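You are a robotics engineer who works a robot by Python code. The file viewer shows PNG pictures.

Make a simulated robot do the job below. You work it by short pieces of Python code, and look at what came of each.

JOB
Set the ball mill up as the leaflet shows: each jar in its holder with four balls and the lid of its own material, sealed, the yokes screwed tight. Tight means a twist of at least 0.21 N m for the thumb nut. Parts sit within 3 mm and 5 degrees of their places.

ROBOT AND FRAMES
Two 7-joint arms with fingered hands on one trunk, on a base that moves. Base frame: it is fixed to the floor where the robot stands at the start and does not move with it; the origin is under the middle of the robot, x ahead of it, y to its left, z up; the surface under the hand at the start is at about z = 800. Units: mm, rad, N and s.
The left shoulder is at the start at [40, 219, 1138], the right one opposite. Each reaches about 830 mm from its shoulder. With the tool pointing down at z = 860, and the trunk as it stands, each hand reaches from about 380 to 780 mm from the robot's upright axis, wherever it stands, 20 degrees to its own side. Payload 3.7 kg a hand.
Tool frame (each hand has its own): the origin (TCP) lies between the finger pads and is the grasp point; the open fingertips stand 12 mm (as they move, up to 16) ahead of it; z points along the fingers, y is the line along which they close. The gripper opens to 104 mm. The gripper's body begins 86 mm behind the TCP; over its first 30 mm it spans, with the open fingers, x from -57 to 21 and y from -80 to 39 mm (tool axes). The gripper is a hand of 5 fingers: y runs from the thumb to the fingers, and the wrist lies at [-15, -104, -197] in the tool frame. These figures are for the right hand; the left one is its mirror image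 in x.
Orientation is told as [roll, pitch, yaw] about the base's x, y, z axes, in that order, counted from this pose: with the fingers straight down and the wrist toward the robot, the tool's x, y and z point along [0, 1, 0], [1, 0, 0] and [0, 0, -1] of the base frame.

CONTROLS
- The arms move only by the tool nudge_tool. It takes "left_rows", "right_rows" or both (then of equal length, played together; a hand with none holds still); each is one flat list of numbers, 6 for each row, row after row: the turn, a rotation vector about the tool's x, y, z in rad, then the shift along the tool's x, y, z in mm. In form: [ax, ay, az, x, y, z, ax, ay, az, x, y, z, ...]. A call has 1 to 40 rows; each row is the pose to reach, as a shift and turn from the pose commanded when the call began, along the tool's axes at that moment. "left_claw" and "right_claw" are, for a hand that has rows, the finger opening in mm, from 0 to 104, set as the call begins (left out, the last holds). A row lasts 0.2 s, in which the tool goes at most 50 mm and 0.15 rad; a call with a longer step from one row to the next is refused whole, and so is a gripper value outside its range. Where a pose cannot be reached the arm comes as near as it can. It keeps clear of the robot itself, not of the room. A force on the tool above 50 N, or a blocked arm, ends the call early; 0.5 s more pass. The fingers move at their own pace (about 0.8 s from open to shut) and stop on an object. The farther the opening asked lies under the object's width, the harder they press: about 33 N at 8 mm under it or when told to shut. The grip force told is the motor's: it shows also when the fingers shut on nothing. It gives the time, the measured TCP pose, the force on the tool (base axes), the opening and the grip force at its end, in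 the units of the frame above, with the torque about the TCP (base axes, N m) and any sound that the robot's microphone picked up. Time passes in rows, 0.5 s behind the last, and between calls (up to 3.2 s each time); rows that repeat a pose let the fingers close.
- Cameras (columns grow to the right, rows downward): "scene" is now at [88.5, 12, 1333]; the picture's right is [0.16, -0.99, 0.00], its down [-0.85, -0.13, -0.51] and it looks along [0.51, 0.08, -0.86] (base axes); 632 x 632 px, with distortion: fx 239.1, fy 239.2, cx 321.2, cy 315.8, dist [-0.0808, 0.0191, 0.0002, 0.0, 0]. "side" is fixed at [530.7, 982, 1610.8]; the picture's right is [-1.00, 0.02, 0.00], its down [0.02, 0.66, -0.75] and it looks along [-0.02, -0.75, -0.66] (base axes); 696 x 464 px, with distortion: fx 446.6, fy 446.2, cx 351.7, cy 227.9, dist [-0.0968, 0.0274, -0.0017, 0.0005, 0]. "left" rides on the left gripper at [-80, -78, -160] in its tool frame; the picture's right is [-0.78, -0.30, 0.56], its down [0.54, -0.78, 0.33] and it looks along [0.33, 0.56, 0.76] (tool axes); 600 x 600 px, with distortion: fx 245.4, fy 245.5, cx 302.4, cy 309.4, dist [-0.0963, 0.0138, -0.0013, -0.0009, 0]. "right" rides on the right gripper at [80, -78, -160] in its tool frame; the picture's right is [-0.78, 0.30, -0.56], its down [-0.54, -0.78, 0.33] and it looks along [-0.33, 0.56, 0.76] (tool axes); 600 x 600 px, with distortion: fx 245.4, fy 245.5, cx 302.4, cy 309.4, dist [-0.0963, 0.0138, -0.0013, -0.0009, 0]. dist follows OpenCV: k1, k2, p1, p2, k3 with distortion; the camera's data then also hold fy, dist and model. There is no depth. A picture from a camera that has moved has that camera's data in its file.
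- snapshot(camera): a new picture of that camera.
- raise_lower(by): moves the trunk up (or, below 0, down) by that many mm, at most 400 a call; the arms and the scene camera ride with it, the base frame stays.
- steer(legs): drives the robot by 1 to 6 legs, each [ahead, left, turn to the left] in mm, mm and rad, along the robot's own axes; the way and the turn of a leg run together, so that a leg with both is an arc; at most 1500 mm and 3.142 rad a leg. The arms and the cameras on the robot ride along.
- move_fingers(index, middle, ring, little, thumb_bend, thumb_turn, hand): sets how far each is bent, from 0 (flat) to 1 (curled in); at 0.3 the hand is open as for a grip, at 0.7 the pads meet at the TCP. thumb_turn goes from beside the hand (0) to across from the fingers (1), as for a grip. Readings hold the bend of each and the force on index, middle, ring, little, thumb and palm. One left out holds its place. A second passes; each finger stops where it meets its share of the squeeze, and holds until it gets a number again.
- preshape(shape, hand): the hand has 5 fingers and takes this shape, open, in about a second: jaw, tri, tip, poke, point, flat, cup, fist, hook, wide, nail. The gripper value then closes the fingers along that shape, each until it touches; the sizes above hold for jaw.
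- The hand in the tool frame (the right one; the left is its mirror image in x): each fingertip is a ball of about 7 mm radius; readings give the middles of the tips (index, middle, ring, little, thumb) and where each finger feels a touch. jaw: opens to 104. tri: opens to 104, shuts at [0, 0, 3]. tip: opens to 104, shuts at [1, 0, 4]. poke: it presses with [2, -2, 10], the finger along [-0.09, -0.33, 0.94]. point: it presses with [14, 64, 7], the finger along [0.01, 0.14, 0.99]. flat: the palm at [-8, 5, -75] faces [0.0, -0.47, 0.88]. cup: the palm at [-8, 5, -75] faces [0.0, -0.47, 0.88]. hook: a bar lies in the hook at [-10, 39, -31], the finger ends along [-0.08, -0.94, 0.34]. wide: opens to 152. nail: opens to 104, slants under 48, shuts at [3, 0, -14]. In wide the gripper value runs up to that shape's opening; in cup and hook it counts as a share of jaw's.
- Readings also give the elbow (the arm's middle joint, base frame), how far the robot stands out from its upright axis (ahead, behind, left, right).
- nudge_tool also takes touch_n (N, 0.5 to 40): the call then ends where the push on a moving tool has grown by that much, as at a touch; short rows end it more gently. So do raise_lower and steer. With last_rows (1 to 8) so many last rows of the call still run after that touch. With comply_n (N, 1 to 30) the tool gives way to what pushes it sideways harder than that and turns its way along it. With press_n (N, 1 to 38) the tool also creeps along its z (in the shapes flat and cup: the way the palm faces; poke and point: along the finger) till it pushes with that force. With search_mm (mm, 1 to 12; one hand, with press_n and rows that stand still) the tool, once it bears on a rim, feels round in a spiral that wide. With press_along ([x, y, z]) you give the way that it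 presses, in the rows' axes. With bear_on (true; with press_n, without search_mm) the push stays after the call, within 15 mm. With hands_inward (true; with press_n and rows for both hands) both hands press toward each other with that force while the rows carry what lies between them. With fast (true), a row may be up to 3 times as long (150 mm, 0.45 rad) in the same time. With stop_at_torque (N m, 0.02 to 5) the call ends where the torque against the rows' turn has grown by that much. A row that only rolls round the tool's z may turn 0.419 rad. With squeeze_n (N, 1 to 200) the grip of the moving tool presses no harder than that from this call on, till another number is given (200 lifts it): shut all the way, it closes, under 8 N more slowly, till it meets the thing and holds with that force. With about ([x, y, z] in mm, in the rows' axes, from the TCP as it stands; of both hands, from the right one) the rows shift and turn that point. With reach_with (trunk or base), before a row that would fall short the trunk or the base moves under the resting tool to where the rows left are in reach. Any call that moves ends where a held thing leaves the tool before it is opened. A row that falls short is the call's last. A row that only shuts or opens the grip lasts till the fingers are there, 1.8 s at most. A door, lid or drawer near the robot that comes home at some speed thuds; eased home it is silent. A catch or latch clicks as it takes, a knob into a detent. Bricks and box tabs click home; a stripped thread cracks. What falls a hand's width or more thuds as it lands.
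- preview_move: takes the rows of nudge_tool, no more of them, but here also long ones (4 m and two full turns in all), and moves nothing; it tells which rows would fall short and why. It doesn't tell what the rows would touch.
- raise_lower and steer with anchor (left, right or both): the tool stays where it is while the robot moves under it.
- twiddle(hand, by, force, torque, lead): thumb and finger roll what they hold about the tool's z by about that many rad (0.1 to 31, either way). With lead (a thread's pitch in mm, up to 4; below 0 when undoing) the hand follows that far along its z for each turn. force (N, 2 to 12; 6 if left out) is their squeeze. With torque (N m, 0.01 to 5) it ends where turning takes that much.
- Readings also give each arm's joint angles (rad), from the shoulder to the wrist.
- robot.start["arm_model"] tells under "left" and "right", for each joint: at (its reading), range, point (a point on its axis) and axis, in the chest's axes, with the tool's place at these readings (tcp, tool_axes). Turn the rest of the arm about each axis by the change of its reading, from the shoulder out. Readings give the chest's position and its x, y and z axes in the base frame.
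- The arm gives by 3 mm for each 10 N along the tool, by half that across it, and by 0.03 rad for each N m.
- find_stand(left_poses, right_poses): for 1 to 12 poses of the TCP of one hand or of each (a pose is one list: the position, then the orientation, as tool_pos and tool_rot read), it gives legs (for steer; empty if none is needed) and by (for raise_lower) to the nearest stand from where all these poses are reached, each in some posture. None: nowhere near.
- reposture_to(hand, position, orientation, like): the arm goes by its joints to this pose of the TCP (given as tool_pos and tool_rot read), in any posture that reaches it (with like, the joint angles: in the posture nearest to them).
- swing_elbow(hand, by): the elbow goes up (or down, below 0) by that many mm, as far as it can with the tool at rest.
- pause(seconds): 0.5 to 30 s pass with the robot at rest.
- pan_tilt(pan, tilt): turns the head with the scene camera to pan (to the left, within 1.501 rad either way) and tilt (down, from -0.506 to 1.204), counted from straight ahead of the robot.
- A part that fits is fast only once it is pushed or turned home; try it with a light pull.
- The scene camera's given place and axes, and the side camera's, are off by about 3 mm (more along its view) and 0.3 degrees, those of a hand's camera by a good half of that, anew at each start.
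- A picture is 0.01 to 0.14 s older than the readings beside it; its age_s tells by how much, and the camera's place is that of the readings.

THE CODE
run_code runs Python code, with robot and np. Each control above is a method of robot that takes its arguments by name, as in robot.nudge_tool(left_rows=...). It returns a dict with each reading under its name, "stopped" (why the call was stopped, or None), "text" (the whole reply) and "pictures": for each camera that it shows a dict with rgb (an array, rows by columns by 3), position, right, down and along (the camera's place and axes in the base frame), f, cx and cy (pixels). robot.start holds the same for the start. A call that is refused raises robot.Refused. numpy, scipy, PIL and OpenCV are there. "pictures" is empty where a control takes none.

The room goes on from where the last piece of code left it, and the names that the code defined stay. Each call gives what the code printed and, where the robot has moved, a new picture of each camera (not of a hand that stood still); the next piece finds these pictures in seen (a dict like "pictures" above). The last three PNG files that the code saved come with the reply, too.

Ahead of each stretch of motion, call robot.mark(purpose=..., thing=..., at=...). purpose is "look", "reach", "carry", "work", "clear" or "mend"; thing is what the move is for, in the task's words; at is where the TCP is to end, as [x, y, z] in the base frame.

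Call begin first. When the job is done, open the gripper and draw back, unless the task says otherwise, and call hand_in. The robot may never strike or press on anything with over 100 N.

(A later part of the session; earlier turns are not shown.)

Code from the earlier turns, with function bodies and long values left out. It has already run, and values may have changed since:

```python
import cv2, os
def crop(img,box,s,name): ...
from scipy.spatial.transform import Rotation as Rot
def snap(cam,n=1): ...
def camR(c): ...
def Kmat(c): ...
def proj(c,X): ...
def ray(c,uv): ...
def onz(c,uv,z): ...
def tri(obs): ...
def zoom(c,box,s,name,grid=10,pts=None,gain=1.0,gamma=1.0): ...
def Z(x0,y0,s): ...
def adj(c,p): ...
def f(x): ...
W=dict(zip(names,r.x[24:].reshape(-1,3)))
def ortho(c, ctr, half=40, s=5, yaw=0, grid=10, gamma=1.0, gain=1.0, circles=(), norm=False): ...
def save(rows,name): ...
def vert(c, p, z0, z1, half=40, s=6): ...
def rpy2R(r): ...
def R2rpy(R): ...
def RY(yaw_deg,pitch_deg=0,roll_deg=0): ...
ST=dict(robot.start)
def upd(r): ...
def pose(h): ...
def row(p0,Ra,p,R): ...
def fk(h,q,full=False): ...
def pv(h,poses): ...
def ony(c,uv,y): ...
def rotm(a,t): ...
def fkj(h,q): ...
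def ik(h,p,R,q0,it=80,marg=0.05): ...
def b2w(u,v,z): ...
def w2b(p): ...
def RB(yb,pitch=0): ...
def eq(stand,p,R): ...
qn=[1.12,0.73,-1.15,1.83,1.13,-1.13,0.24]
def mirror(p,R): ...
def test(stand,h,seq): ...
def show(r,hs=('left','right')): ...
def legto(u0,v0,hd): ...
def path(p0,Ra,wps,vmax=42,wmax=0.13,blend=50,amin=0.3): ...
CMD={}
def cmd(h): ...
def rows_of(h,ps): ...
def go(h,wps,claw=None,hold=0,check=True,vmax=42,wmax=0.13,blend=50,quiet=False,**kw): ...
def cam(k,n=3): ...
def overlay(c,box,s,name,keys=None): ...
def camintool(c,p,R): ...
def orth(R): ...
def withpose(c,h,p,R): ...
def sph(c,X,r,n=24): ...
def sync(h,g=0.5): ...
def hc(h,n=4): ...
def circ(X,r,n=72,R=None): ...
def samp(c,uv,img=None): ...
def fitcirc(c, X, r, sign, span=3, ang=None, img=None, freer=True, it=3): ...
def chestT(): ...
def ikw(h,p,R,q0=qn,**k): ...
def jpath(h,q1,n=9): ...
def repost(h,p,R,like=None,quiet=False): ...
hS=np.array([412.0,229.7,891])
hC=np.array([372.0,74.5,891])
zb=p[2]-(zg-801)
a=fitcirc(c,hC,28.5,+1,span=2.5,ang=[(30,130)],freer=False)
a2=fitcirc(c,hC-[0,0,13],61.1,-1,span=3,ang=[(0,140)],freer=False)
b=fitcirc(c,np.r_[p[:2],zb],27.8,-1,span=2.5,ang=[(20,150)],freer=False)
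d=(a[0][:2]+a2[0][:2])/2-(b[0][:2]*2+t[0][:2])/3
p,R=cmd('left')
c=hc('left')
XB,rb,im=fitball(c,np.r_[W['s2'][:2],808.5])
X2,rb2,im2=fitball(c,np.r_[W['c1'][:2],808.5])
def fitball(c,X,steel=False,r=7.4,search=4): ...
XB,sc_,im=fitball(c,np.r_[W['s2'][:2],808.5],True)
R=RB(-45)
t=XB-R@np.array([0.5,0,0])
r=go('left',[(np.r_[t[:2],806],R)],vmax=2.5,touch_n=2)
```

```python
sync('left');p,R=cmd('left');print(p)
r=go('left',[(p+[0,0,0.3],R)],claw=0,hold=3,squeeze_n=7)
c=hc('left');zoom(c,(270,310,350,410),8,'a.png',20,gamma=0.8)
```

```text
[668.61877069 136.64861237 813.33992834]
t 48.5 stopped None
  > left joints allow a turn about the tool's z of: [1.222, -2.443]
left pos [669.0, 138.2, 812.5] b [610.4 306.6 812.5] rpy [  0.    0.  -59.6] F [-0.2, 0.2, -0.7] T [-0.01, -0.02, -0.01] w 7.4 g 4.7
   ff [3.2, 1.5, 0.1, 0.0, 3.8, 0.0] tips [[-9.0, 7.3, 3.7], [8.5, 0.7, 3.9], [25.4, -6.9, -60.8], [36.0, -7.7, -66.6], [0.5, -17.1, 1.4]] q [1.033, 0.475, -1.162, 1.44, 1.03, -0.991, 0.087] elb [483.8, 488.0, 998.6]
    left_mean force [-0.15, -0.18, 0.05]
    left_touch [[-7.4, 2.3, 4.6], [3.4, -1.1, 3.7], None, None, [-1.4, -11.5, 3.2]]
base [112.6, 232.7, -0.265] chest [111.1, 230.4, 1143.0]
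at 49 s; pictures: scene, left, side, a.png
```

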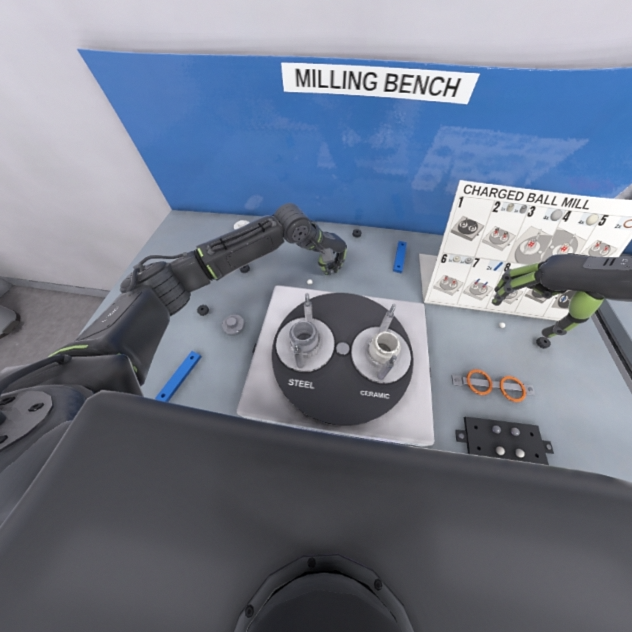

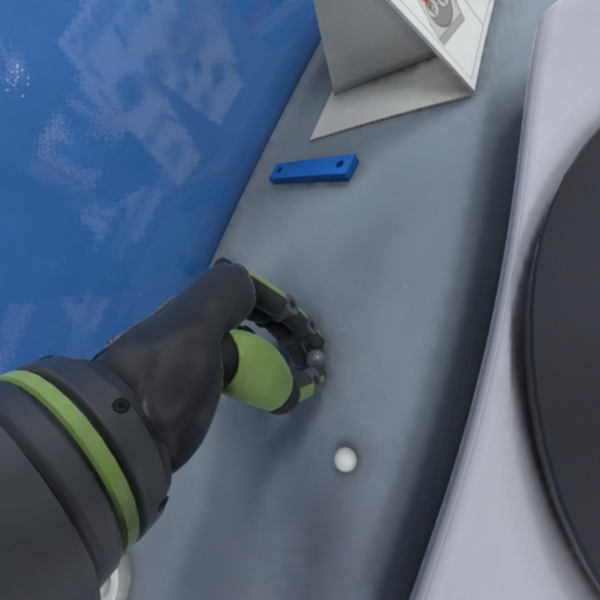

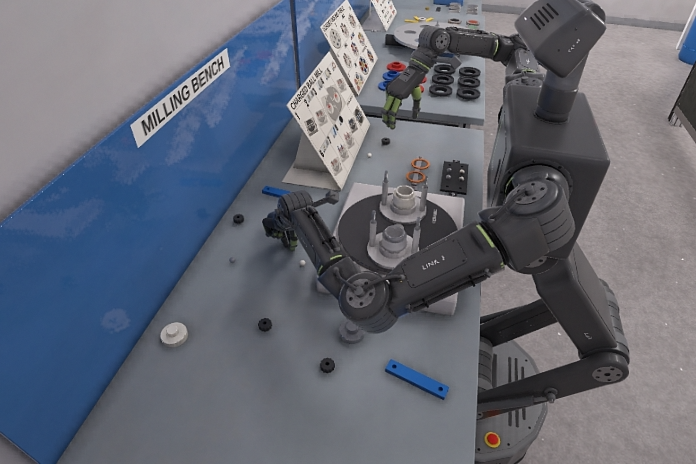

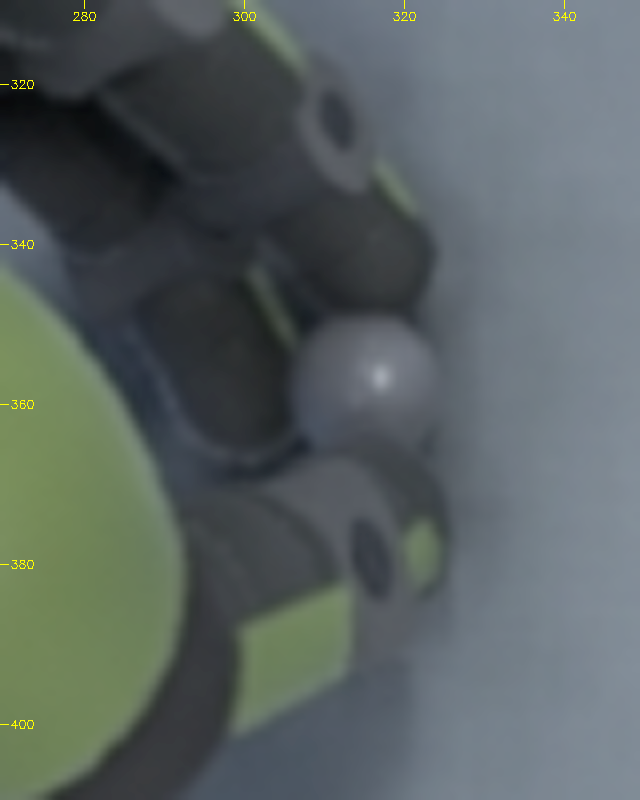

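```python
robot.mark(purpose='carry',thing='steel ball',at=[412,229.7,945])
p,R=cmd('left')
r=go('left',[(p+[0,0,35],R)],vmax=12)
f1=r['left_finger forces']
def ballintool(h,steel,guess=(0,0,4)):
    c=withpose(snap(h,3),h,np.zeros(3),np.eye(3))
    f=c['rgbf'];return c
c=hc('left');zoom(c,(270,310,350,410),6,'a.png',20,gamma=0.8)
```

```text
t 50.0 stopped None
  > left joints allow a turn about the tool's z of: [1.396, -2.618]
left pos [669.1, 137.0, 847.2] b [610.8 305.5 847.2] rpy [  0.    0.  -59.6] F [0.3, 0.1, -0.5] T [-0.01, -0.02, -0.02] w 4.7 g 4.9
   ff [3.7, 2.1, 0.0, 0.0, 4.0, 0.0] tips [[-7.6, 7.1, 4.2], [8.5, 0.7, 3.9], [24.7, -6.0, -64.2], [37.6, -5.8, -69.4], [-0.2, -17.5, 3.5]] q [1.084, 0.485, -1.136, 1.484, 1.058, -1.065, 0.108] elb [491.2, 493.6, 1013.7]
    left_touch [[-6.0, 3.2, 5.6], [4.3, -1.2, 3.1], None, None, [-1.4, -11.3, 4.2]]
base [112.6, 232.7, -0.265] chest [111.1, 230.5, 1143.0]
at 50 s; pictures: scene, left, side, a.png
```

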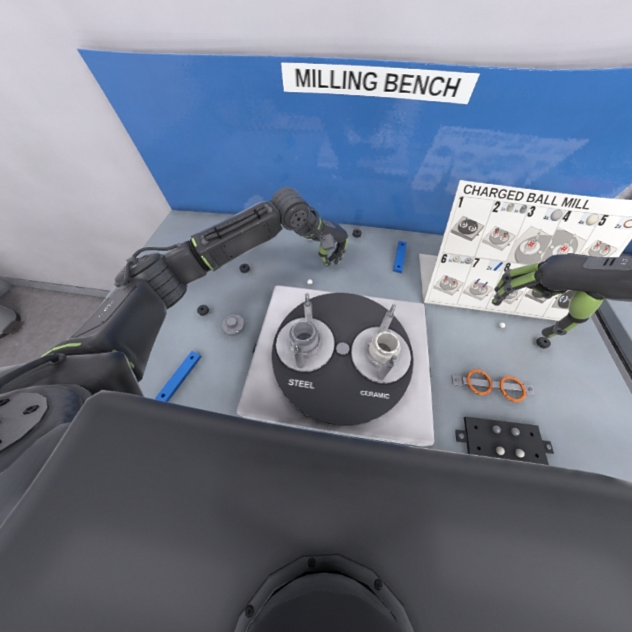

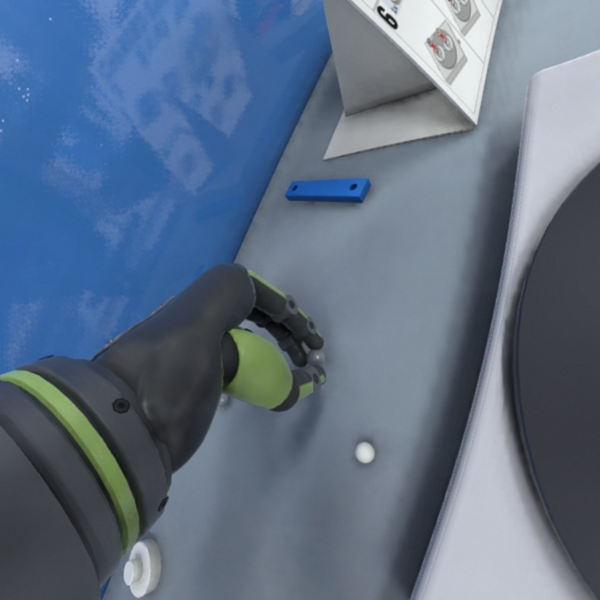

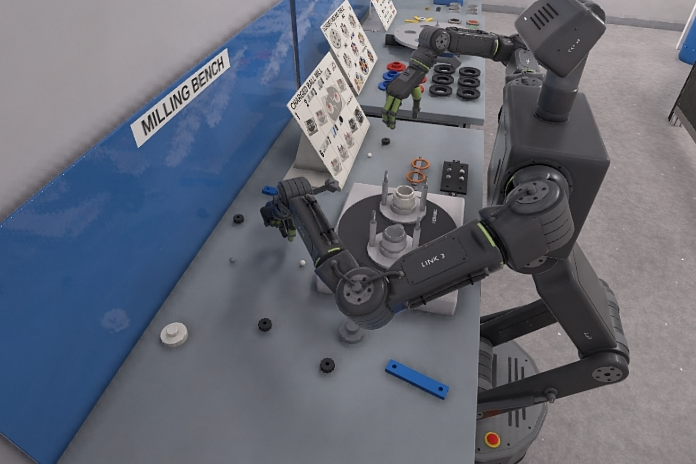

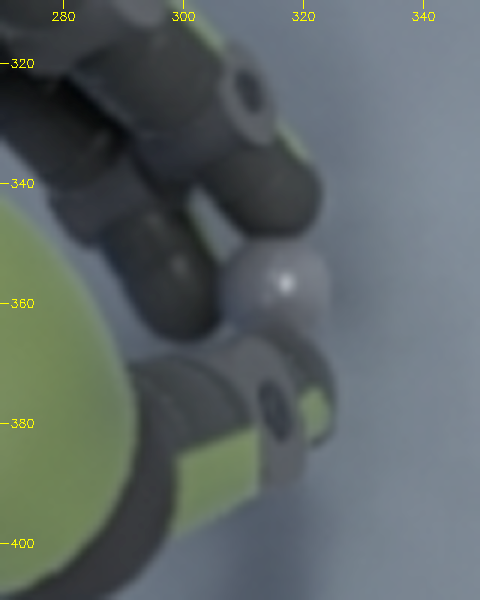

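```python
R=RB(-110);bt=np.array([-3.5,-4,0]);t=hS-R@bt
r=go('left',[(b2w(580,310,1000),RB(-65)),(np.r_[t[:2],1025],R),(np.r_[t[:2],945.5],R)],blend=[70,25],vmax=38)
sync('left',0.6);c=hc('left');p,R=cmd('left')
J=fitcirc(c,np.r_[hS[:2],932],19.3,0,span=2.5,freer=False);print(J,p+R@bt)
zoom(c,(265,305,375,415),7,'a.png',20,pts=proj(c,circ(np.r_[hS[:2],932],19.3,36)))
```

```text
t 53.3 stopped None
  > left joints allow a turn about the tool's z of: [2.967, -0.698]
left pos [412.9, 225.0, 944.1] b [340.6 324.2 944.1] rpy [  -0.2   -0.2 -125.1] F [0.7, -1.0, -0.1] T [-0.01, 0.01, -0.03] w 2.3 g 7.5
   ff [6.1, 2.2, 0.0, 0.1, 5.1, 0.0] tips [[-8.9, 8.1, 5.9], [9.5, -2.2, 2.9], [24.8, -3.8, -66.0], [37.0, -4.6, -70.8], [1.0, -14.1, 2.4]] q [1.047, 0.75, -0.962, 2.213, 1.751, -1.426, -0.557] elb [466.7, 574.2, 1032.8]
    left_touch [[-7.1, 3.1, 5.1], [3.7, -1.8, 4.6], None, None, [-1.2, -9.1, 3.4]]
base [112.6, 232.7, -0.265] chest [110.1, 230.4, 1142.0]
sync [ 0.1  0.4 -0.3] [-0.01  0.27 -0.07]
(array([411.39352363, 230.05760353, 932.        ]), 19.3, np.float64(0.21407730248255064), np.int64(77)) [412.04898557 229.92023517 945.29823733]
at 53 s; pictures: scene, left, side, a.png
```

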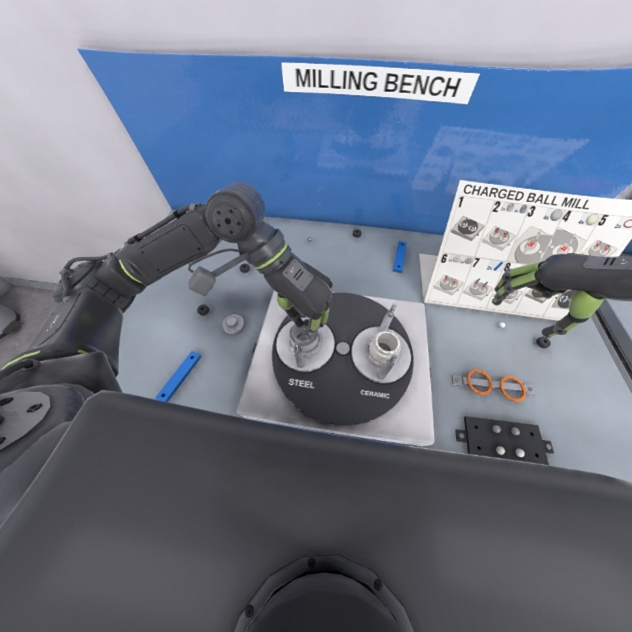

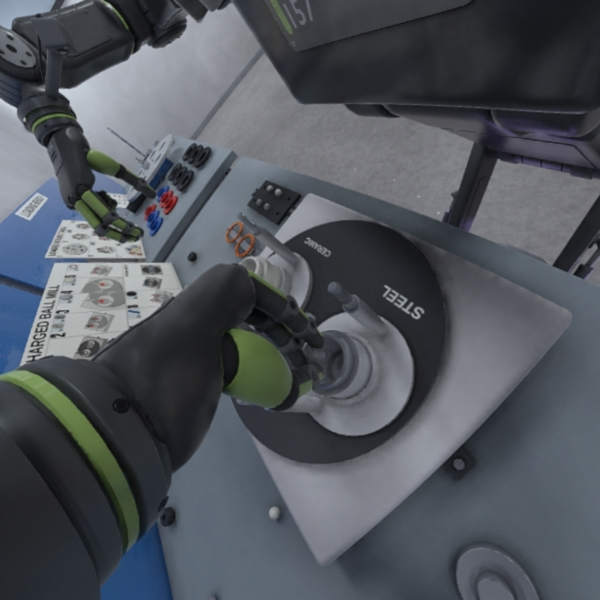

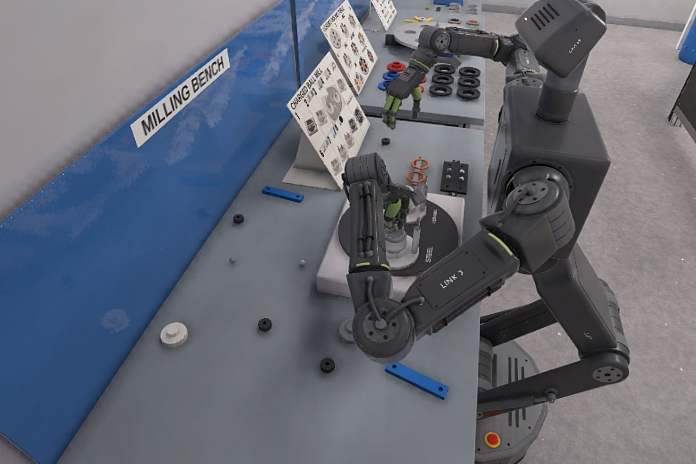

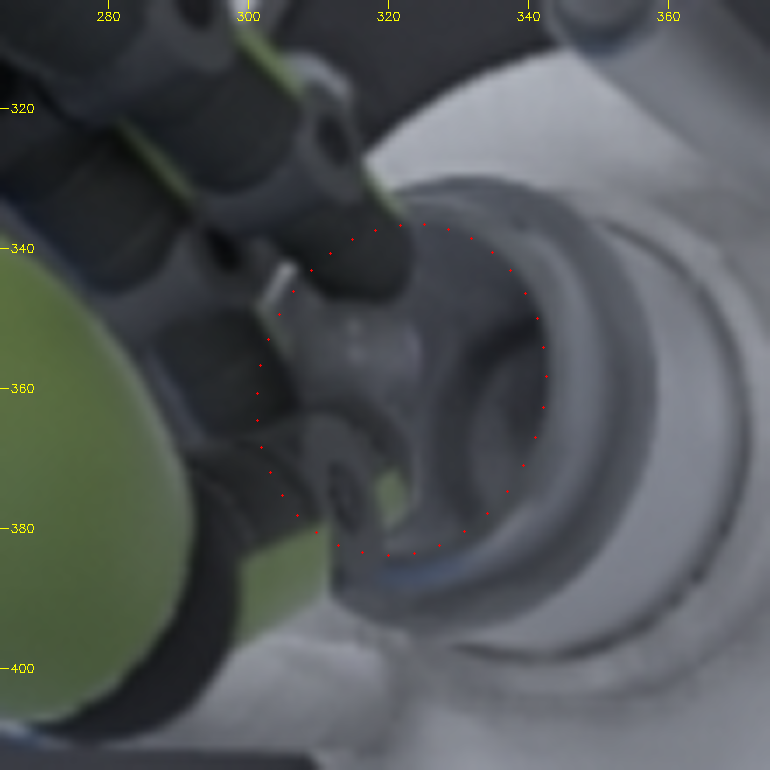

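```python
r=go('left',[(p,R)],claw=34,hold=2)
c=hc('left');s=cam('scene',4)
save([zoom(c,(265,305,375,415),6,None,20,gamma=0.7),zoom(s,(275,305,335,365),11,None,20,gamma=0.7)],'a.png')
```

```text
t 55.0 stopped None
  > left joints allow a turn about the tool's z of: [2.967, -0.698]
left pos [412.7, 224.8, 944.5] b [340.5 324.  944.5] rpy [  -0.2   -0.2 -125.1] F [0.2, -0.4, -0.4] T [0.01, 0.02, -0.05] w 34.7 g 0.1
   ff [0.0, 0.0, 0.1, 0.0, 0.0, 0.0] tips [[-8.6, 24.1, 3.3], [8.1, 23.7, 4.4], [24.8, -7.4, -56.0], [36.3, -7.3, -61.4], [0.0, -25.0, 3.5]] q [1.049, 0.749, -0.962, 2.215, 1.751, -1.426, -0.557] elb [466.7, 574.2, 1032.8]
    left_mean force [-0.01, 0.02, 0.03]
base [112.6, 232.7, -0.265] chest [110.1, 230.4, 1142.0]
at 55 s; pictures: scene, left, side, a.png
```

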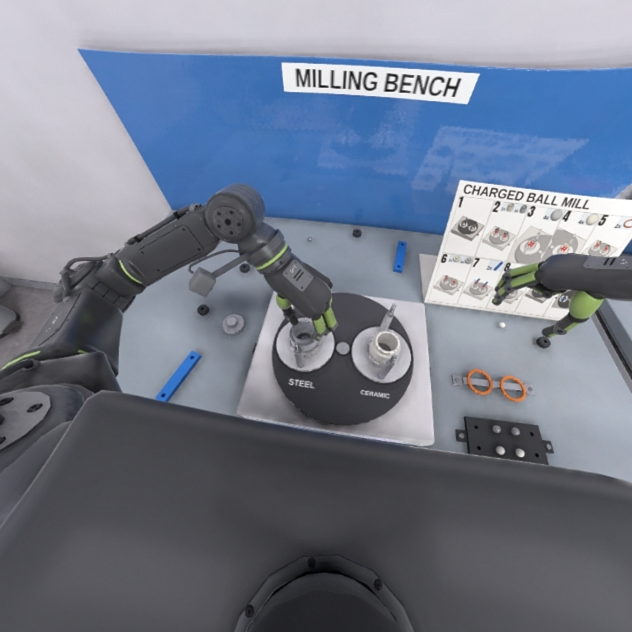

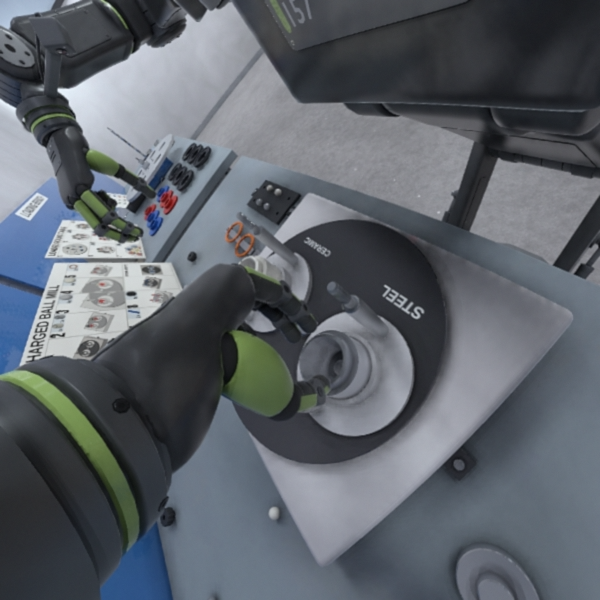

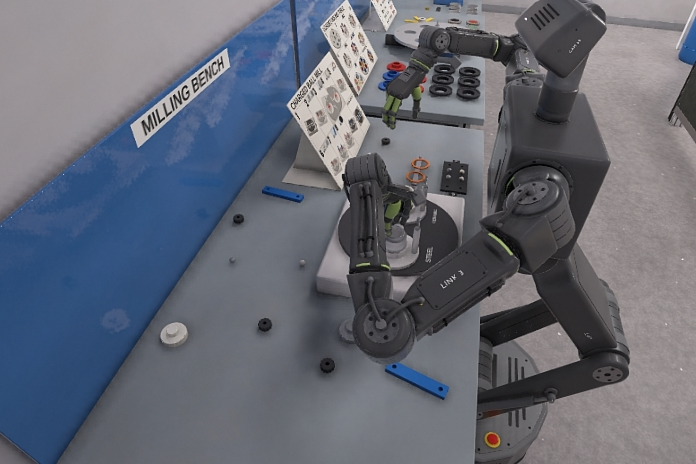

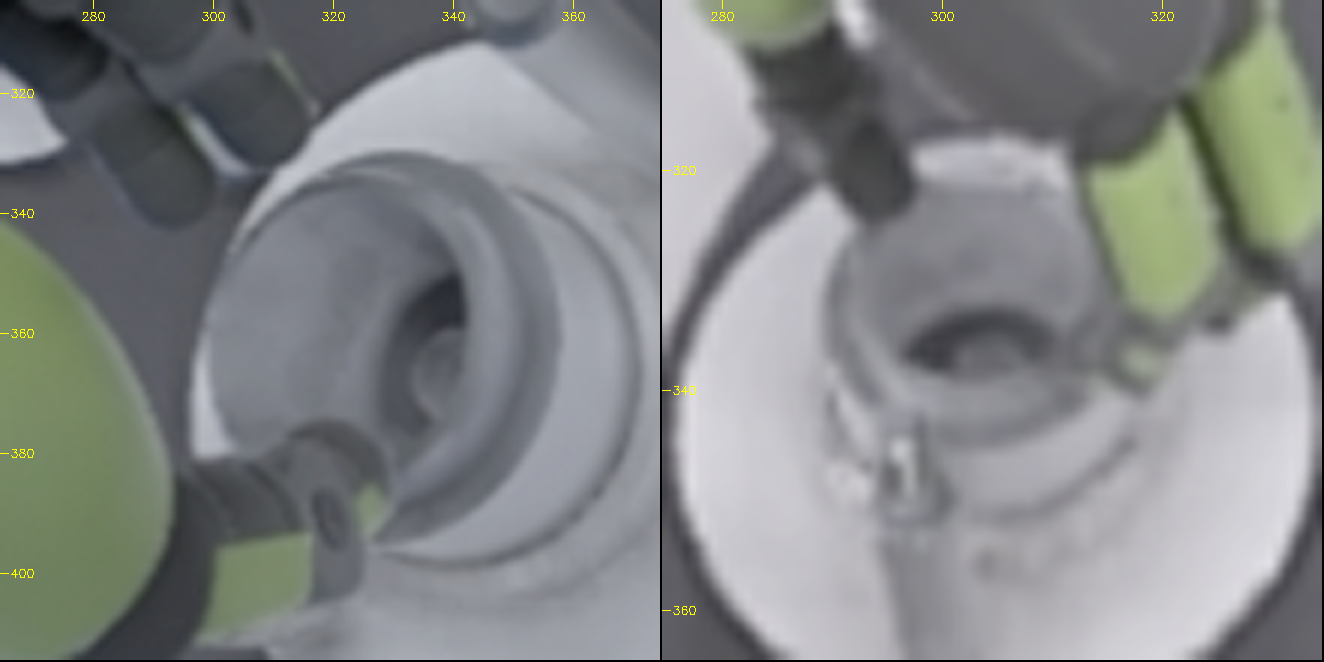

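```python
p,R=cmd('left')
robot.mark(purpose='reach',thing='steel ball',at=[float(W['s1'][0]),float(W['s1'][1]),813])
R1=RB(-15)
r=go('left',[(np.r_[p[:2],1020],R),(b2w(620,375,980),RB(-40)),(np.r_[W['s1'][:2],845],R1)],blend=[25,70])
sync('left',0.6);c=hc('left')
XB,sc_,im=fitball(c,np.r_[W['s1'][:2],808.8],True);print(cmd('left')[0],XB,sc_)
save([im],'a.png')
```

```text
t 59.1 stopped None
  > left joints allow a turn about the tool's z of: [0.698, -1.222]
left pos [808.7, 190.5, 844.5] b [731.8 393.3 844.5] rpy [  0.1   0.1 -30.4] F [-0.9, -1.0, 0.0] T [0.0, 0.01, 0.02] w 34.7 g 0.0
   ff [0.0, 0.1, 0.0, 0.0, 0.1, 0.0] tips [[-8.6, 24.1, 3.3], [8.1, 23.7, 4.4], [24.7, -6.8, -55.3], [35.6, -9.4, -62.1], [0.0, -25.0, 3.5]] q [1.178, 0.356, -1.089, 0.97, 0.906, -0.998, 0.291] elb [503.1, 450.7, 1037.6]
base [112.6, 232.7, -0.265] chest [111.1, 229.9, 1143.5]
sync [-0.7  0.4  0.3] [ 0.14  0.02 -0.4 ]
[809.0469663  190.47186112 845.19335169] [809.79839368 190.25719485 808.8       ] 1.3755673
at 59 s; pictures: scene, left, side, a.png
```

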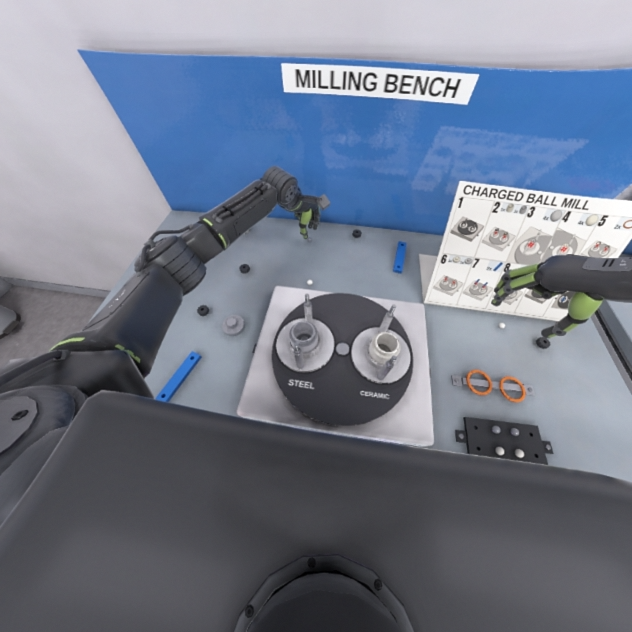

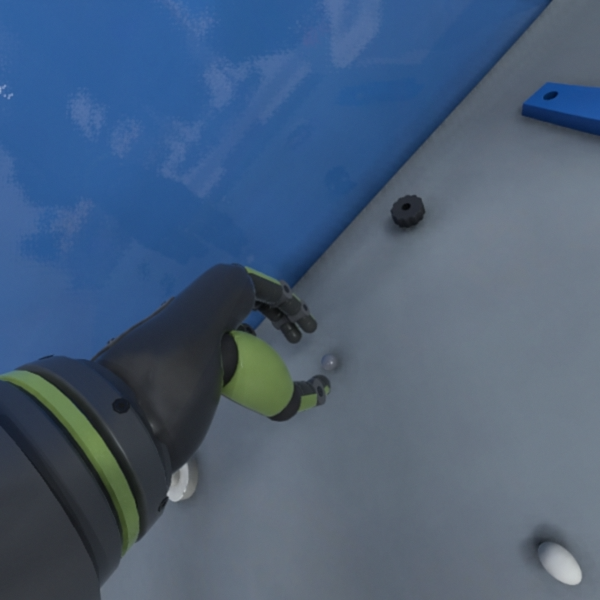

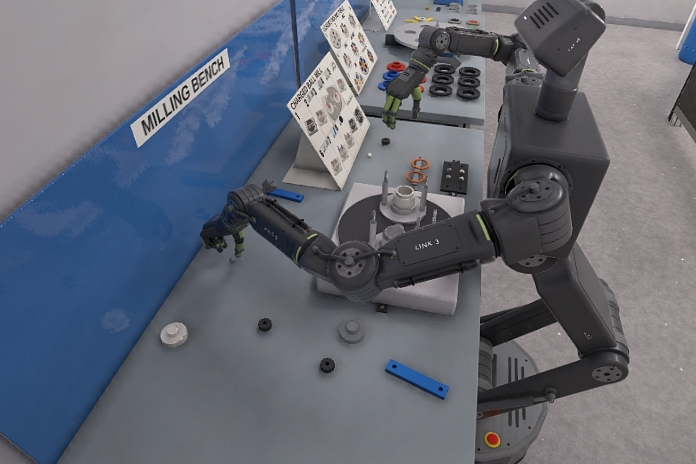

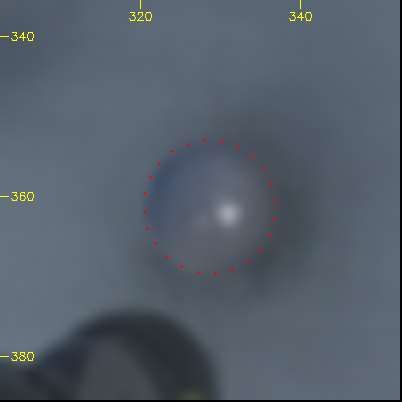

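```python
def pickball(h,XB,R,ztouch=813.2,bx=0.8,by=1.0):
    s=1 if h=='left' else -1
    t=XB-R@np.array([s*bx,by,0])
    p0,Ra=cmd(h)
    # fast part, then short rows for the last millimetres, in one call
    r=go(h,[(np.r_[t[:2],ztouch+3.5],R)],vmax=18,quiet=True)
    r=go(h,[(np.r_[t[:2],ztouch-3],R)],vmax=2.5,touch_n=1.5,quiet=True)
    print('touch',r['stopped'] is not None,r[h+'_tool_pos'],r[h+'_finger forces'])
    if h not in CMD: sync(h)
    p,R_=cmd(h)
    r=go(h,[(p+[0,0,0.3],R_)],claw=6,hold=3,squeeze_n=7)
    c=hc(h);x0=270 if h=='left' else 250
    zoom(c,(x0,310,x0+85,410),6,'a.png',20,gamma=0.8)
    return r
r=pickball('left',XB,R1)
```

```text
touch True [809.4, 189.6, 813.3] [0.6, 0.0, 0.0, 0.0, 0.1, 0.0]
t 63.0 stopped None
  > left joints allow a turn about the tool's z of: [0.524, -1.222]
left pos [809.3, 189.5, 811.9] b [732.7 392.5 811.9] rpy [  0.1   0.3 -29.9] F [-0.4, 0.0, -0.1] T [-0.01, -0.01, -0.01] w 9.1 g 7.1
   ff [3.0, 3.0, 0.0, 0.0, 5.6, 0.0] tips [[-9.1, 9.1, 3.9], [8.5, 10.5, 3.1], [24.0, -6.6, -62.4], [35.9, -8.1, -68.1], [1.1, -12.8, 2.0]] q [1.138, 0.328, -1.093, 0.908, 0.881, -0.935, 0.283] elb [499.9, 442.0, 1025.3]
    left_mean force [-0.01, 0.04, 0.35]
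    left_touch [[-5.5, 5.5, 3.4], [5.8, 5.6, 3.8], None, None, [0.0, -7.1, 2.8]]
base [112.6, 232.7, -0.265] chest [111.1, 229.8, 1143.5]
at 63 s; pictures: scene, left, side, a.png
```

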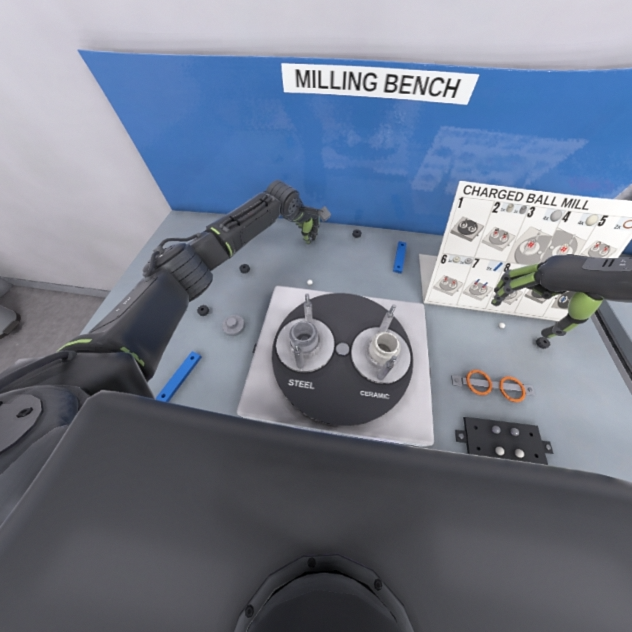

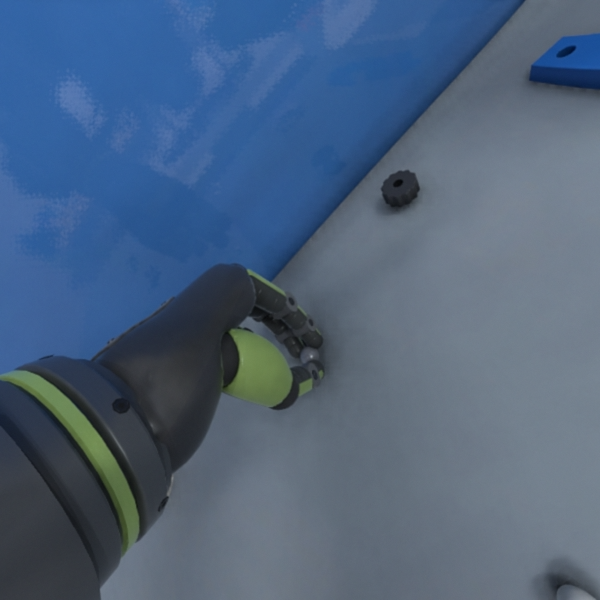

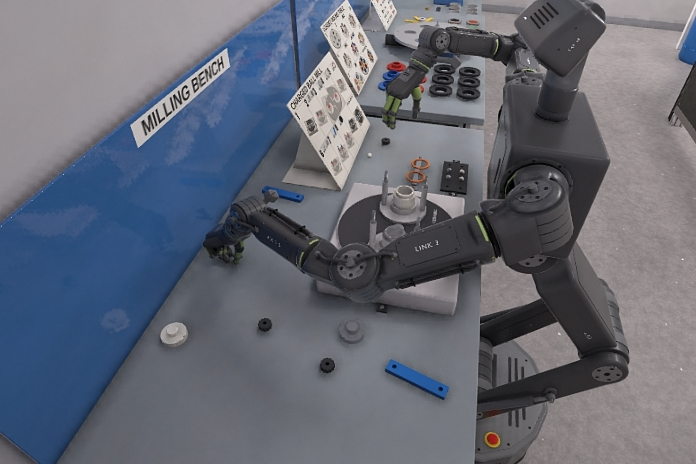

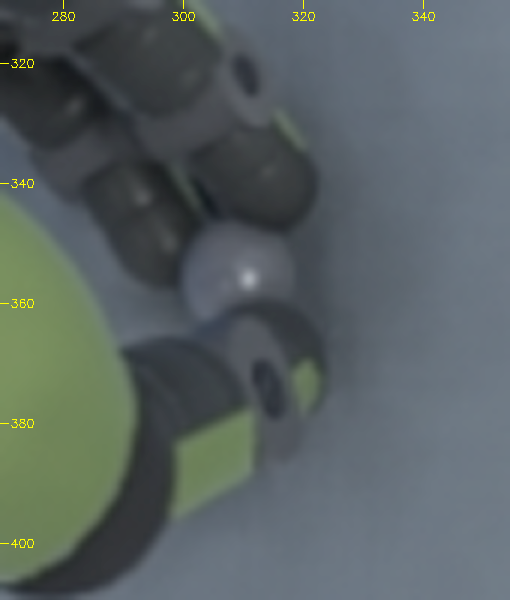

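```python
def dropball(h,hol,yb,via,blend,thing):
    R=RB(yb);p,Ra=cmd(h)
    robot.mark(purpose='carry',thing=thing,at=[float(hol[0]),float(hol[1]),945.])
    r=go(h,via+[(np.r_[hol[:2],1025],R),(np.r_[hol[:2],945.5],R)],blend=blend+[25],vmax=38,quiet=True)
    sync(h,0.6);c=hc(h);p,R=cmd(h)
    J=fitcirc(c,np.r_[hol[:2],932],19.3,0,span=3,freer=False)
    print('stopped',r['stopped'],'ff',r[h+'_finger forces'],'w',r[h+'_width'],'F',r[h+'_wrist_force'],'jar-tool',(J[0]-p).round(1),J[2:])
    x0=265 if h=='left' else 230
    im1=zoom(c,(x0,305,x0+110,415),6,None,20,gamma=0.7)
    if r['stopped'] or r[h+'_finger forces'][4]<2 or np.linalg.norm((J[0]-p)[:2])>4:
        save([im1],'a.png');raise RuntimeError('check')
    r=go(h,[(p,R)],claw=34,hold=2,quiet=True)
    print([l for l in r['text'].split('\n') if 'sound' in l.lower() or 'heard' in l.lower()])
    c=hc(h);save([im1,zoom(c,(x0,305,x0+110,415),6,None,20,gamma=0.7)],'a.png')
p,R=cmd('left')
dropball('left',hS,-110,[(p+[0,0,70],R),(b2w(600,360,1000),RB(-55))],[30,70],'steel ball')
```

```text
sync [-0.6 -0.2 -1. ] [-0.21 -0.12  0.21]
stopped None ff [3.2, 3.5, 0.0, 0.1, 5.6, 0.1] w 8.4 F [-0.7, 0.4, 0.1] jar-tool [  1.5  -0.1 -12.9] (np.float64(0.6603724437139906), np.int64(82))
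[]
at 69 s; pictures: scene, left, side, a.png
```

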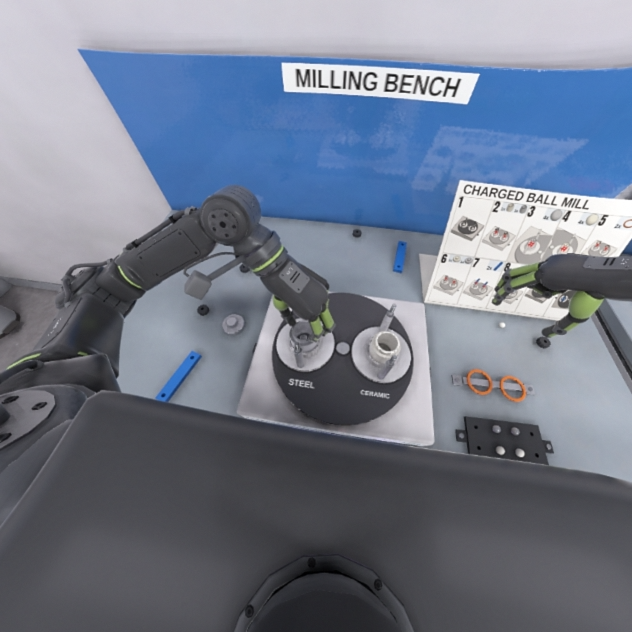

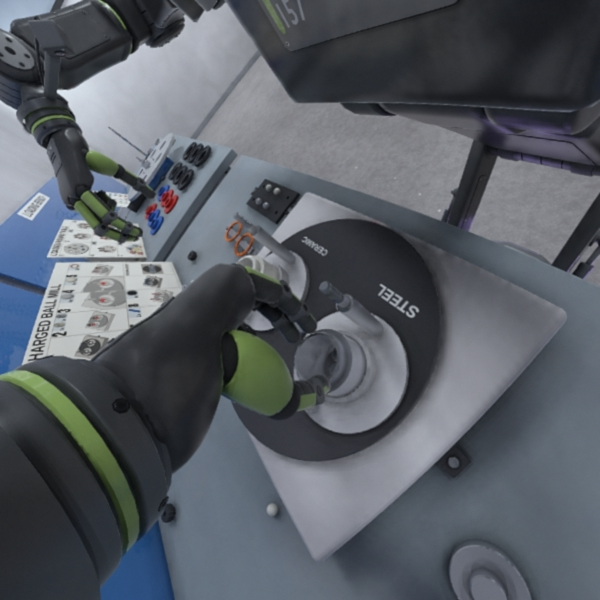

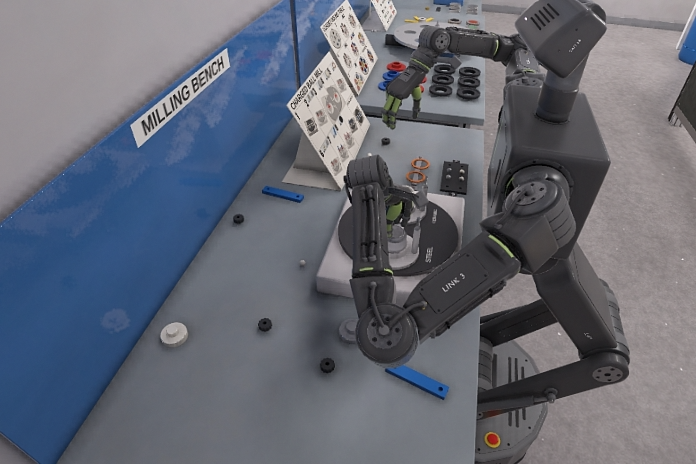

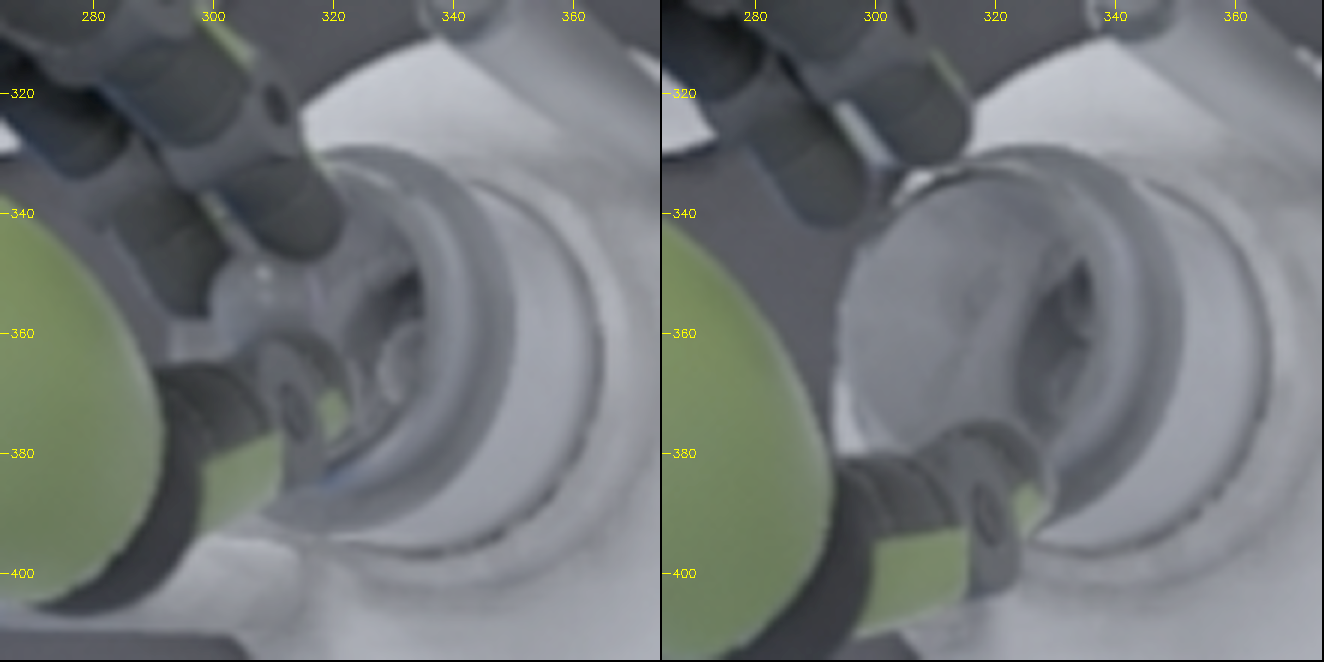

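```python
def evalstand(stand,items):
    out=[]
    for h,nm,pb,yb in items:
        p,R=eq(stand,b2w(*pb),RB(yb))
        q,e1,e2,pts=ik(h,p-[0,0,1142],R,qn)
        out.append(f"{nm}@{yb}: j2 {q[1]:.2f} j4 {q[3]:.2f}"+(f" ERR{e1:.0f}" if e1>1 else ""))
    print(stand,' | '.join(out))
items=[('right','c3',(191,-93,818),45),('right','c4',(191,-133,818),45),('right','c3',(191,-93,818),70),('right','c3up',(200,-93,950),60),('right','r1',(331,-74,813),0),('right','r1',(331,-74,813),20),('right','c2',(497,-167,813),0),('right','hS',(340,328,945),110),('right','hC',(340,168,945),110),('left','c1',(558,361,813),-45),('left','hC',(340,168,945),-110)]
for st in [(-100,200,0,0),(-130,170,0,0),(-150,150,0,0),(-100,200,-15,0),(-130,150,-15,0),(-100,120,-20,0)]: evalstand(st,items)
```

```text
(-100, 200, 0, 0) c3@45: j2 1.70 j4 2.34 | c4@45: j2 1.78 j4 2.25 | c3@70: j2 1.62 j4 2.19 | c3up@60: j2 1.77 j4 2.32 | r1@0: j2 1.19 j4 2.16 | r1@20: j2 1.25 j4 2.08 | c2@0: j2 0.93 j4 1.36 | hS@110: j2 0.04 j4 1.25 | hC@110: j2 0.49 j4 1.57 | c1@-45: j2 0.41 j4 0.85 | hC@-110: j2 0.32 j4 1.48
(-130, 170, 0, 0) c3@45: j2 1.54 j4 2.31 | c4@45: j2 1.64 j4 2.24 | c3@70: j2 1.47 j4 2.16 | c3up@60: j2 1.58 j4 2.29 | r1@0: j2 1.04 j4 2.07 | r1@20: j2 1.11 j4 2.01 | c2@0: j2 0.80 j4 1.25 | hS@110: j2 -0.11 j4 0.96 | hC@110: j2 0.35 j4 1.37 | c1@-45: j2 0.28 j4 0.45 | hC@-110: j2 0.35 j4 1.37
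(-150, 150, 0, 0) c3@45: j2 1.43 j4 2.28 | c4@45: j2 1.53 j4 2.22 | c3@70: j2 1.37 j4 2.12 | c3up@60: j2 1.45 j4 2.26 | r1@0: j2 0.95 j4 2.00 | r1@20: j2 1.02 j4 1.94 | c2@0: j2 0.71 j4 1.16 | hS@110: j2 -0.24 j4 0.70 | hC@110: j2 0.26 j4 1.23 | c1@-45: j2 0.12 j4 0.08 ERR35 | hC@-110: j2 0.36 j4 1.29
(-100, 200, -15, 0) c3@45: j2 1.27 j4 2.18 | c4@45: j2 1.34 j4 2.10 | c3@70: j2 1.18 j4 2.01 | c3up@60: j2 1.24 j4 2.15 | r1@0: j2 0.81 j4 1.95 | r1@20: j2 0.85 j4 1.87 | c2@0: j2 0.48 j4 1.02 | hS@110: j2 -0.35 j4 0.86 | hC@110: j2 0.10 j4 1.25 | c1@-45: j2 0.87 j4 1.24 | hC@-110: j2 0.70 j4 1.76
(-130, 150, -15, 0) c3@45: j2 1.07 j4 2.16 | c4@45: j2 1.16 j4 2.10 | c3@70: j2 1.00 j4 2.00 | c3up@60: j2 1.04 j4 2.13 | r1@0: j2 0.63 j4 1.85 | r1@20: j2 0.68 j4 1.79 | c2@0: j2 0.32 j4 0.88 | hS@110: j2 -0.35 j4 0.92 ERR41 | hC@110: j2 -0.10 j4 0.96 | c1@-45: j2 0.84 j4 0.99 | hC@-110: j2 0.80 j4 1.69
(-100, 120, -20, 0) c3@45: j2 0.95 j4 2.23 | c4@45: j2 1.05 j4 2.18 | c3@70: j2 0.90 j4 2.07 | c3up@60: j2 0.92 j4 2.20 | r1@0: j2 0.51 j4 1.90 | r1@20: j2 0.57 j4 1.85 | c2@0: j2 0.25 j4 1.01 | hS@110: j2 -0.33 j4 1.05 ERR326 | hC@110: j2 -0.23 j4 0.98 | c1@-45: j2 1.14 j4 1.24 | hC@-110: j2 1.07 j4 1.92
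at 69 s; pictures: none, as the robot has not moved
```

```python
def eqcur(stand,p,R):
    # pose relative to the candidate stand, expressed at the present stand
    pe,Re=eq(stand,p,R);x,y,a=ST['robot x, y, heading'];Rs=Rot.from_euler('z',a).as_matrix()
    return Rs@pe+np.array([x,y,0]),Rs@Re
def test2(stand,h,seq):
    ps=[eqcur(stand,b2w(*pb),RB(yb)) for pb,yb in seq]
    return pv(h,ps)['text'].split('\n')[0][:260]
for st in [(-80,200,-8,0),(-70,210,-12,0),(-90,190,-5,0),(-60,220,-15,0)]:
    evalstand(st,[items[0],items[1],items[4],items[6],('right','hS',(340,328,930),122),('right','hSup',(340,328,1030),122),('right','hC',(340,168,930),122),items[9]])
    print('  A',test2(st,'right',[((231,-93,860),55),((231,-93,818),55),((240,-80,1000),65),((340,328,1025),105),((340,328,945),105),((340,328,1025),105),((231,-133,950),55),((231,-133,818),55)]))
    print('  B',test2(st,'right',[((191,-93,860),60),((191,-93,818),60),((220,-60,1000),70),((340,168,1025),105),((340,168,945),105),((340,168,1025),105),((191,-133,950),60),((191,-133,818),60)]))
    print('  C',test2(st,'right',[((331,-74,900),10),((331,-74,813),10),((331,-60,1000),40),((340,328,1025),122),((340,328,930),122)]))
```

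```text
(-80, 200, -8, 0) c3@45: j2 1.53 j4 2.31 | c4@45: j2 1.61 j4 2.23 | r1@0: j2 1.02 j4 2.12 | c2@0: j2 0.75 j4 1.31 | hS@122: j2 -0.19 j4 1.02 | hSup@122: j2 -0.22 j4 0.97 | hC@122: j2 0.26 j4 1.40 | c1@-45: j2 0.72 j4 1.21
  A right hand would fall short: row 4, 5, 7, 8 (row 4: the arm would meet the other arm; short by 87.0 mm and 0.14 rad; another posture of the arm reaches the last pose; with reach_with the robot looks for a place from which the rows are in reach)
  B every row is in reach
  C right hand would fall short: row 4 (row 4: the arm would meet the other arm; short by 45.0 mm and 0.157 rad; another posture of the arm reaches the last pose; with reach_with the robot looks for a place from which the rows are in reach)
(-70, 210, -12, 0) c3@45: j2 1.47 j4 2.28 | c4@45: j2 1.54 j4 2.19 | r1@0: j2 0.97 j4 2.09 | c2@0: j2 0.68 j4 1.26 | hS@122: j2 -0.24 j4 1.02 | hSup@122: j2 -0.27 j4 0.97 | hC@122: j2 0.21 j4 1.38 | c1@-45: j2 0.85 j4 1.36
  A right hand would fall short: row 4, 5, 6, 7 (row 4: the arm would meet the other arm; short by 115.0 mm and 0.192 rad; another posture of the arm reaches the last pose; with reach_with the robot looks for a place from which the rows are in reach)
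  B every row is in reach
  C right hand would fall short: row 4, 5 (row 4: the arm would meet the other arm; short by 95.0 mm and 0.349 rad; another posture of the arm reaches the last pose; with reach_with the robot looks for a place from which the rows are in reach)
(-90, 190, -5, 0) c3@45: j2 1.56 j4 2.34 | c4@45: j2 1.65 j4 2.25 | r1@0: j2 1.05 j4 2.13 | c2@0: j2 0.80 j4 1.33 | hS@122: j2 -0.17 j4 1.00 | hSup@122: j2 -0.20 j4 0.95 | hC@122: j2 0.29 j4 1.39 | c1@-45: j2 0.62 j4 1.07
  A every row is in reach
  B every row is in reach
  C every row is in reach
(-60, 220, -15, 0) c3@45: j2 1.43 j4 2.25 | c4@45: j2 1.50 j4 2.16 | r1@0: j2 0.95 j4 2.08 | c2@0: j2 0.63 j4 1.23 | hS@122: j2 -0.26 j4 1.05 | hSup@122: j2 -0.29 j4 1.00 | hC@122: j2 0.18 j4 1.38 | c1@-45: j2 0.95 j4 1.47
  A right hand would fall short: row 4, 5, 6, 7 (row 4: the arm would meet the other arm; short by 128.0 mm and 0.209 rad; another posture of the arm reaches the last pose; with reach_with the robot looks for a place from which the rows are in reach)
  B every row is in reach
  C right hand would fall short: row 4, 5 (row 4: the arm would meet the other arm; short by 113.0 mm and 0.419 rad; another posture of the arm reaches the last pose; with reach_with the robot looks for a place from which the rows are in reach)
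at 69 s; pictures: scene, side
```

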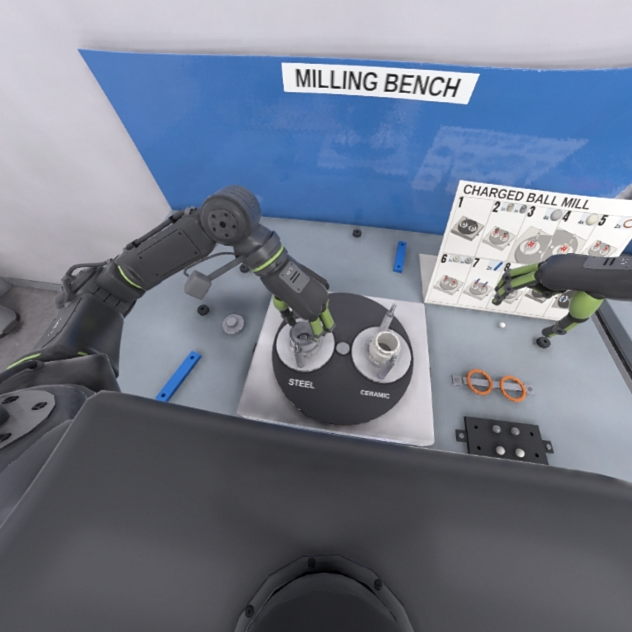

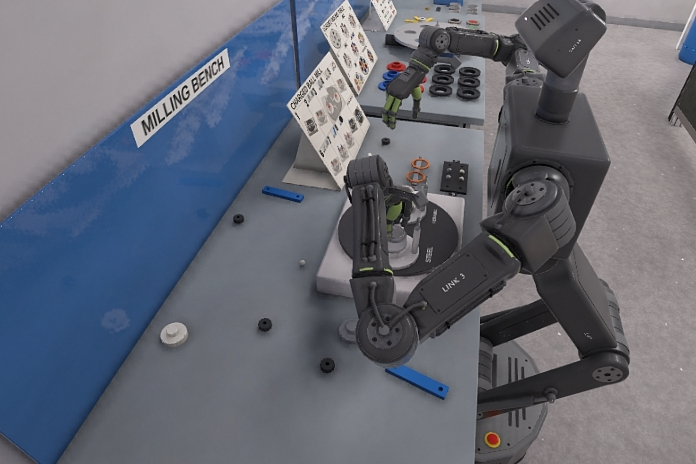

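```python
st2=(-85,195,-7,0)
pp,Rp=eqcur(st2,b2w(520,465,1000),RB(-45));print(w2b(pp))
p,R=cmd('left')
robot.mark(purpose='clear',thing='steel ball',at=[float(v) for v in pp])
r=go('left',[(np.r_[p[:2],1025],R),(pp,Rp)],blend=25,quiet=True)
def drive(u0,v0,hd,**kw):
    x0,y0,a0=ST['robot x, y, heading']
    r=upd(robot.steer(legs=[legto(u0,v0,hd)],**kw));CMD.clear();show(r)
    for h in('left','right'): sync(h)
    return r
robot.mark(purpose='reach',thing='steel ball',at=[float(W['s3'][0]),float(W['s3'][1]),819])
r=drive(*st2[:3])
```

```text
[ 617.21255438  593.81400908 1000.        ]
t 75.0 stopped None
left pos [623.0, 315.1, 998.0] b [520.2 465.6 998. ] rpy [  0.1   0.1 -60.1] F [0.9, 0.5, 0.2] T [-0.03, -0.01, -0.01] w 34.6 g 0.0
   ff [0.0, 0.0, 0.2, 0.0, 0.0, 0.0] tips [[-8.7, 24.0, 4.7], [9.0, 23.8, 4.1], [24.9, -7.1, -56.0], [35.7, -7.6, -62.3], [1.4, -25.3, 3.5]] q [1.211, 0.946, -0.794, 1.349, 1.487, -1.381, -0.386] elb [351.8, 558.3, 1084.9]
right pos [168.5, -187.3, 1017.2] b [ 211.2 -137.3 1017.2] rpy [ 0.2 -0.2 28. ] F [-0.6, 0.5, 0.1] T [-0.01, -0.05, -0.01] w 72.5 g 0.1
   ff [0.0, 0.0, 0.0, 0.0, 0.0, 0.0] tips [[8.1, 43.1, 4.8], [-9.5, 42.3, 4.6], [-24.3, -7.4, -55.1], [-36.7, -8.7, -61.9], [0.0, -43.1, 2.6]] q [1.351, 1.634, -1.075, 2.251, 1.913, -1.147, -0.248] elb [-198.5, -302.2, 1155.8]
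base [-38.1, 210.8, -0.379] chest [-34.2, 209.3, 1142.0]
at 75 s; pictures: scene, right, left, side
```

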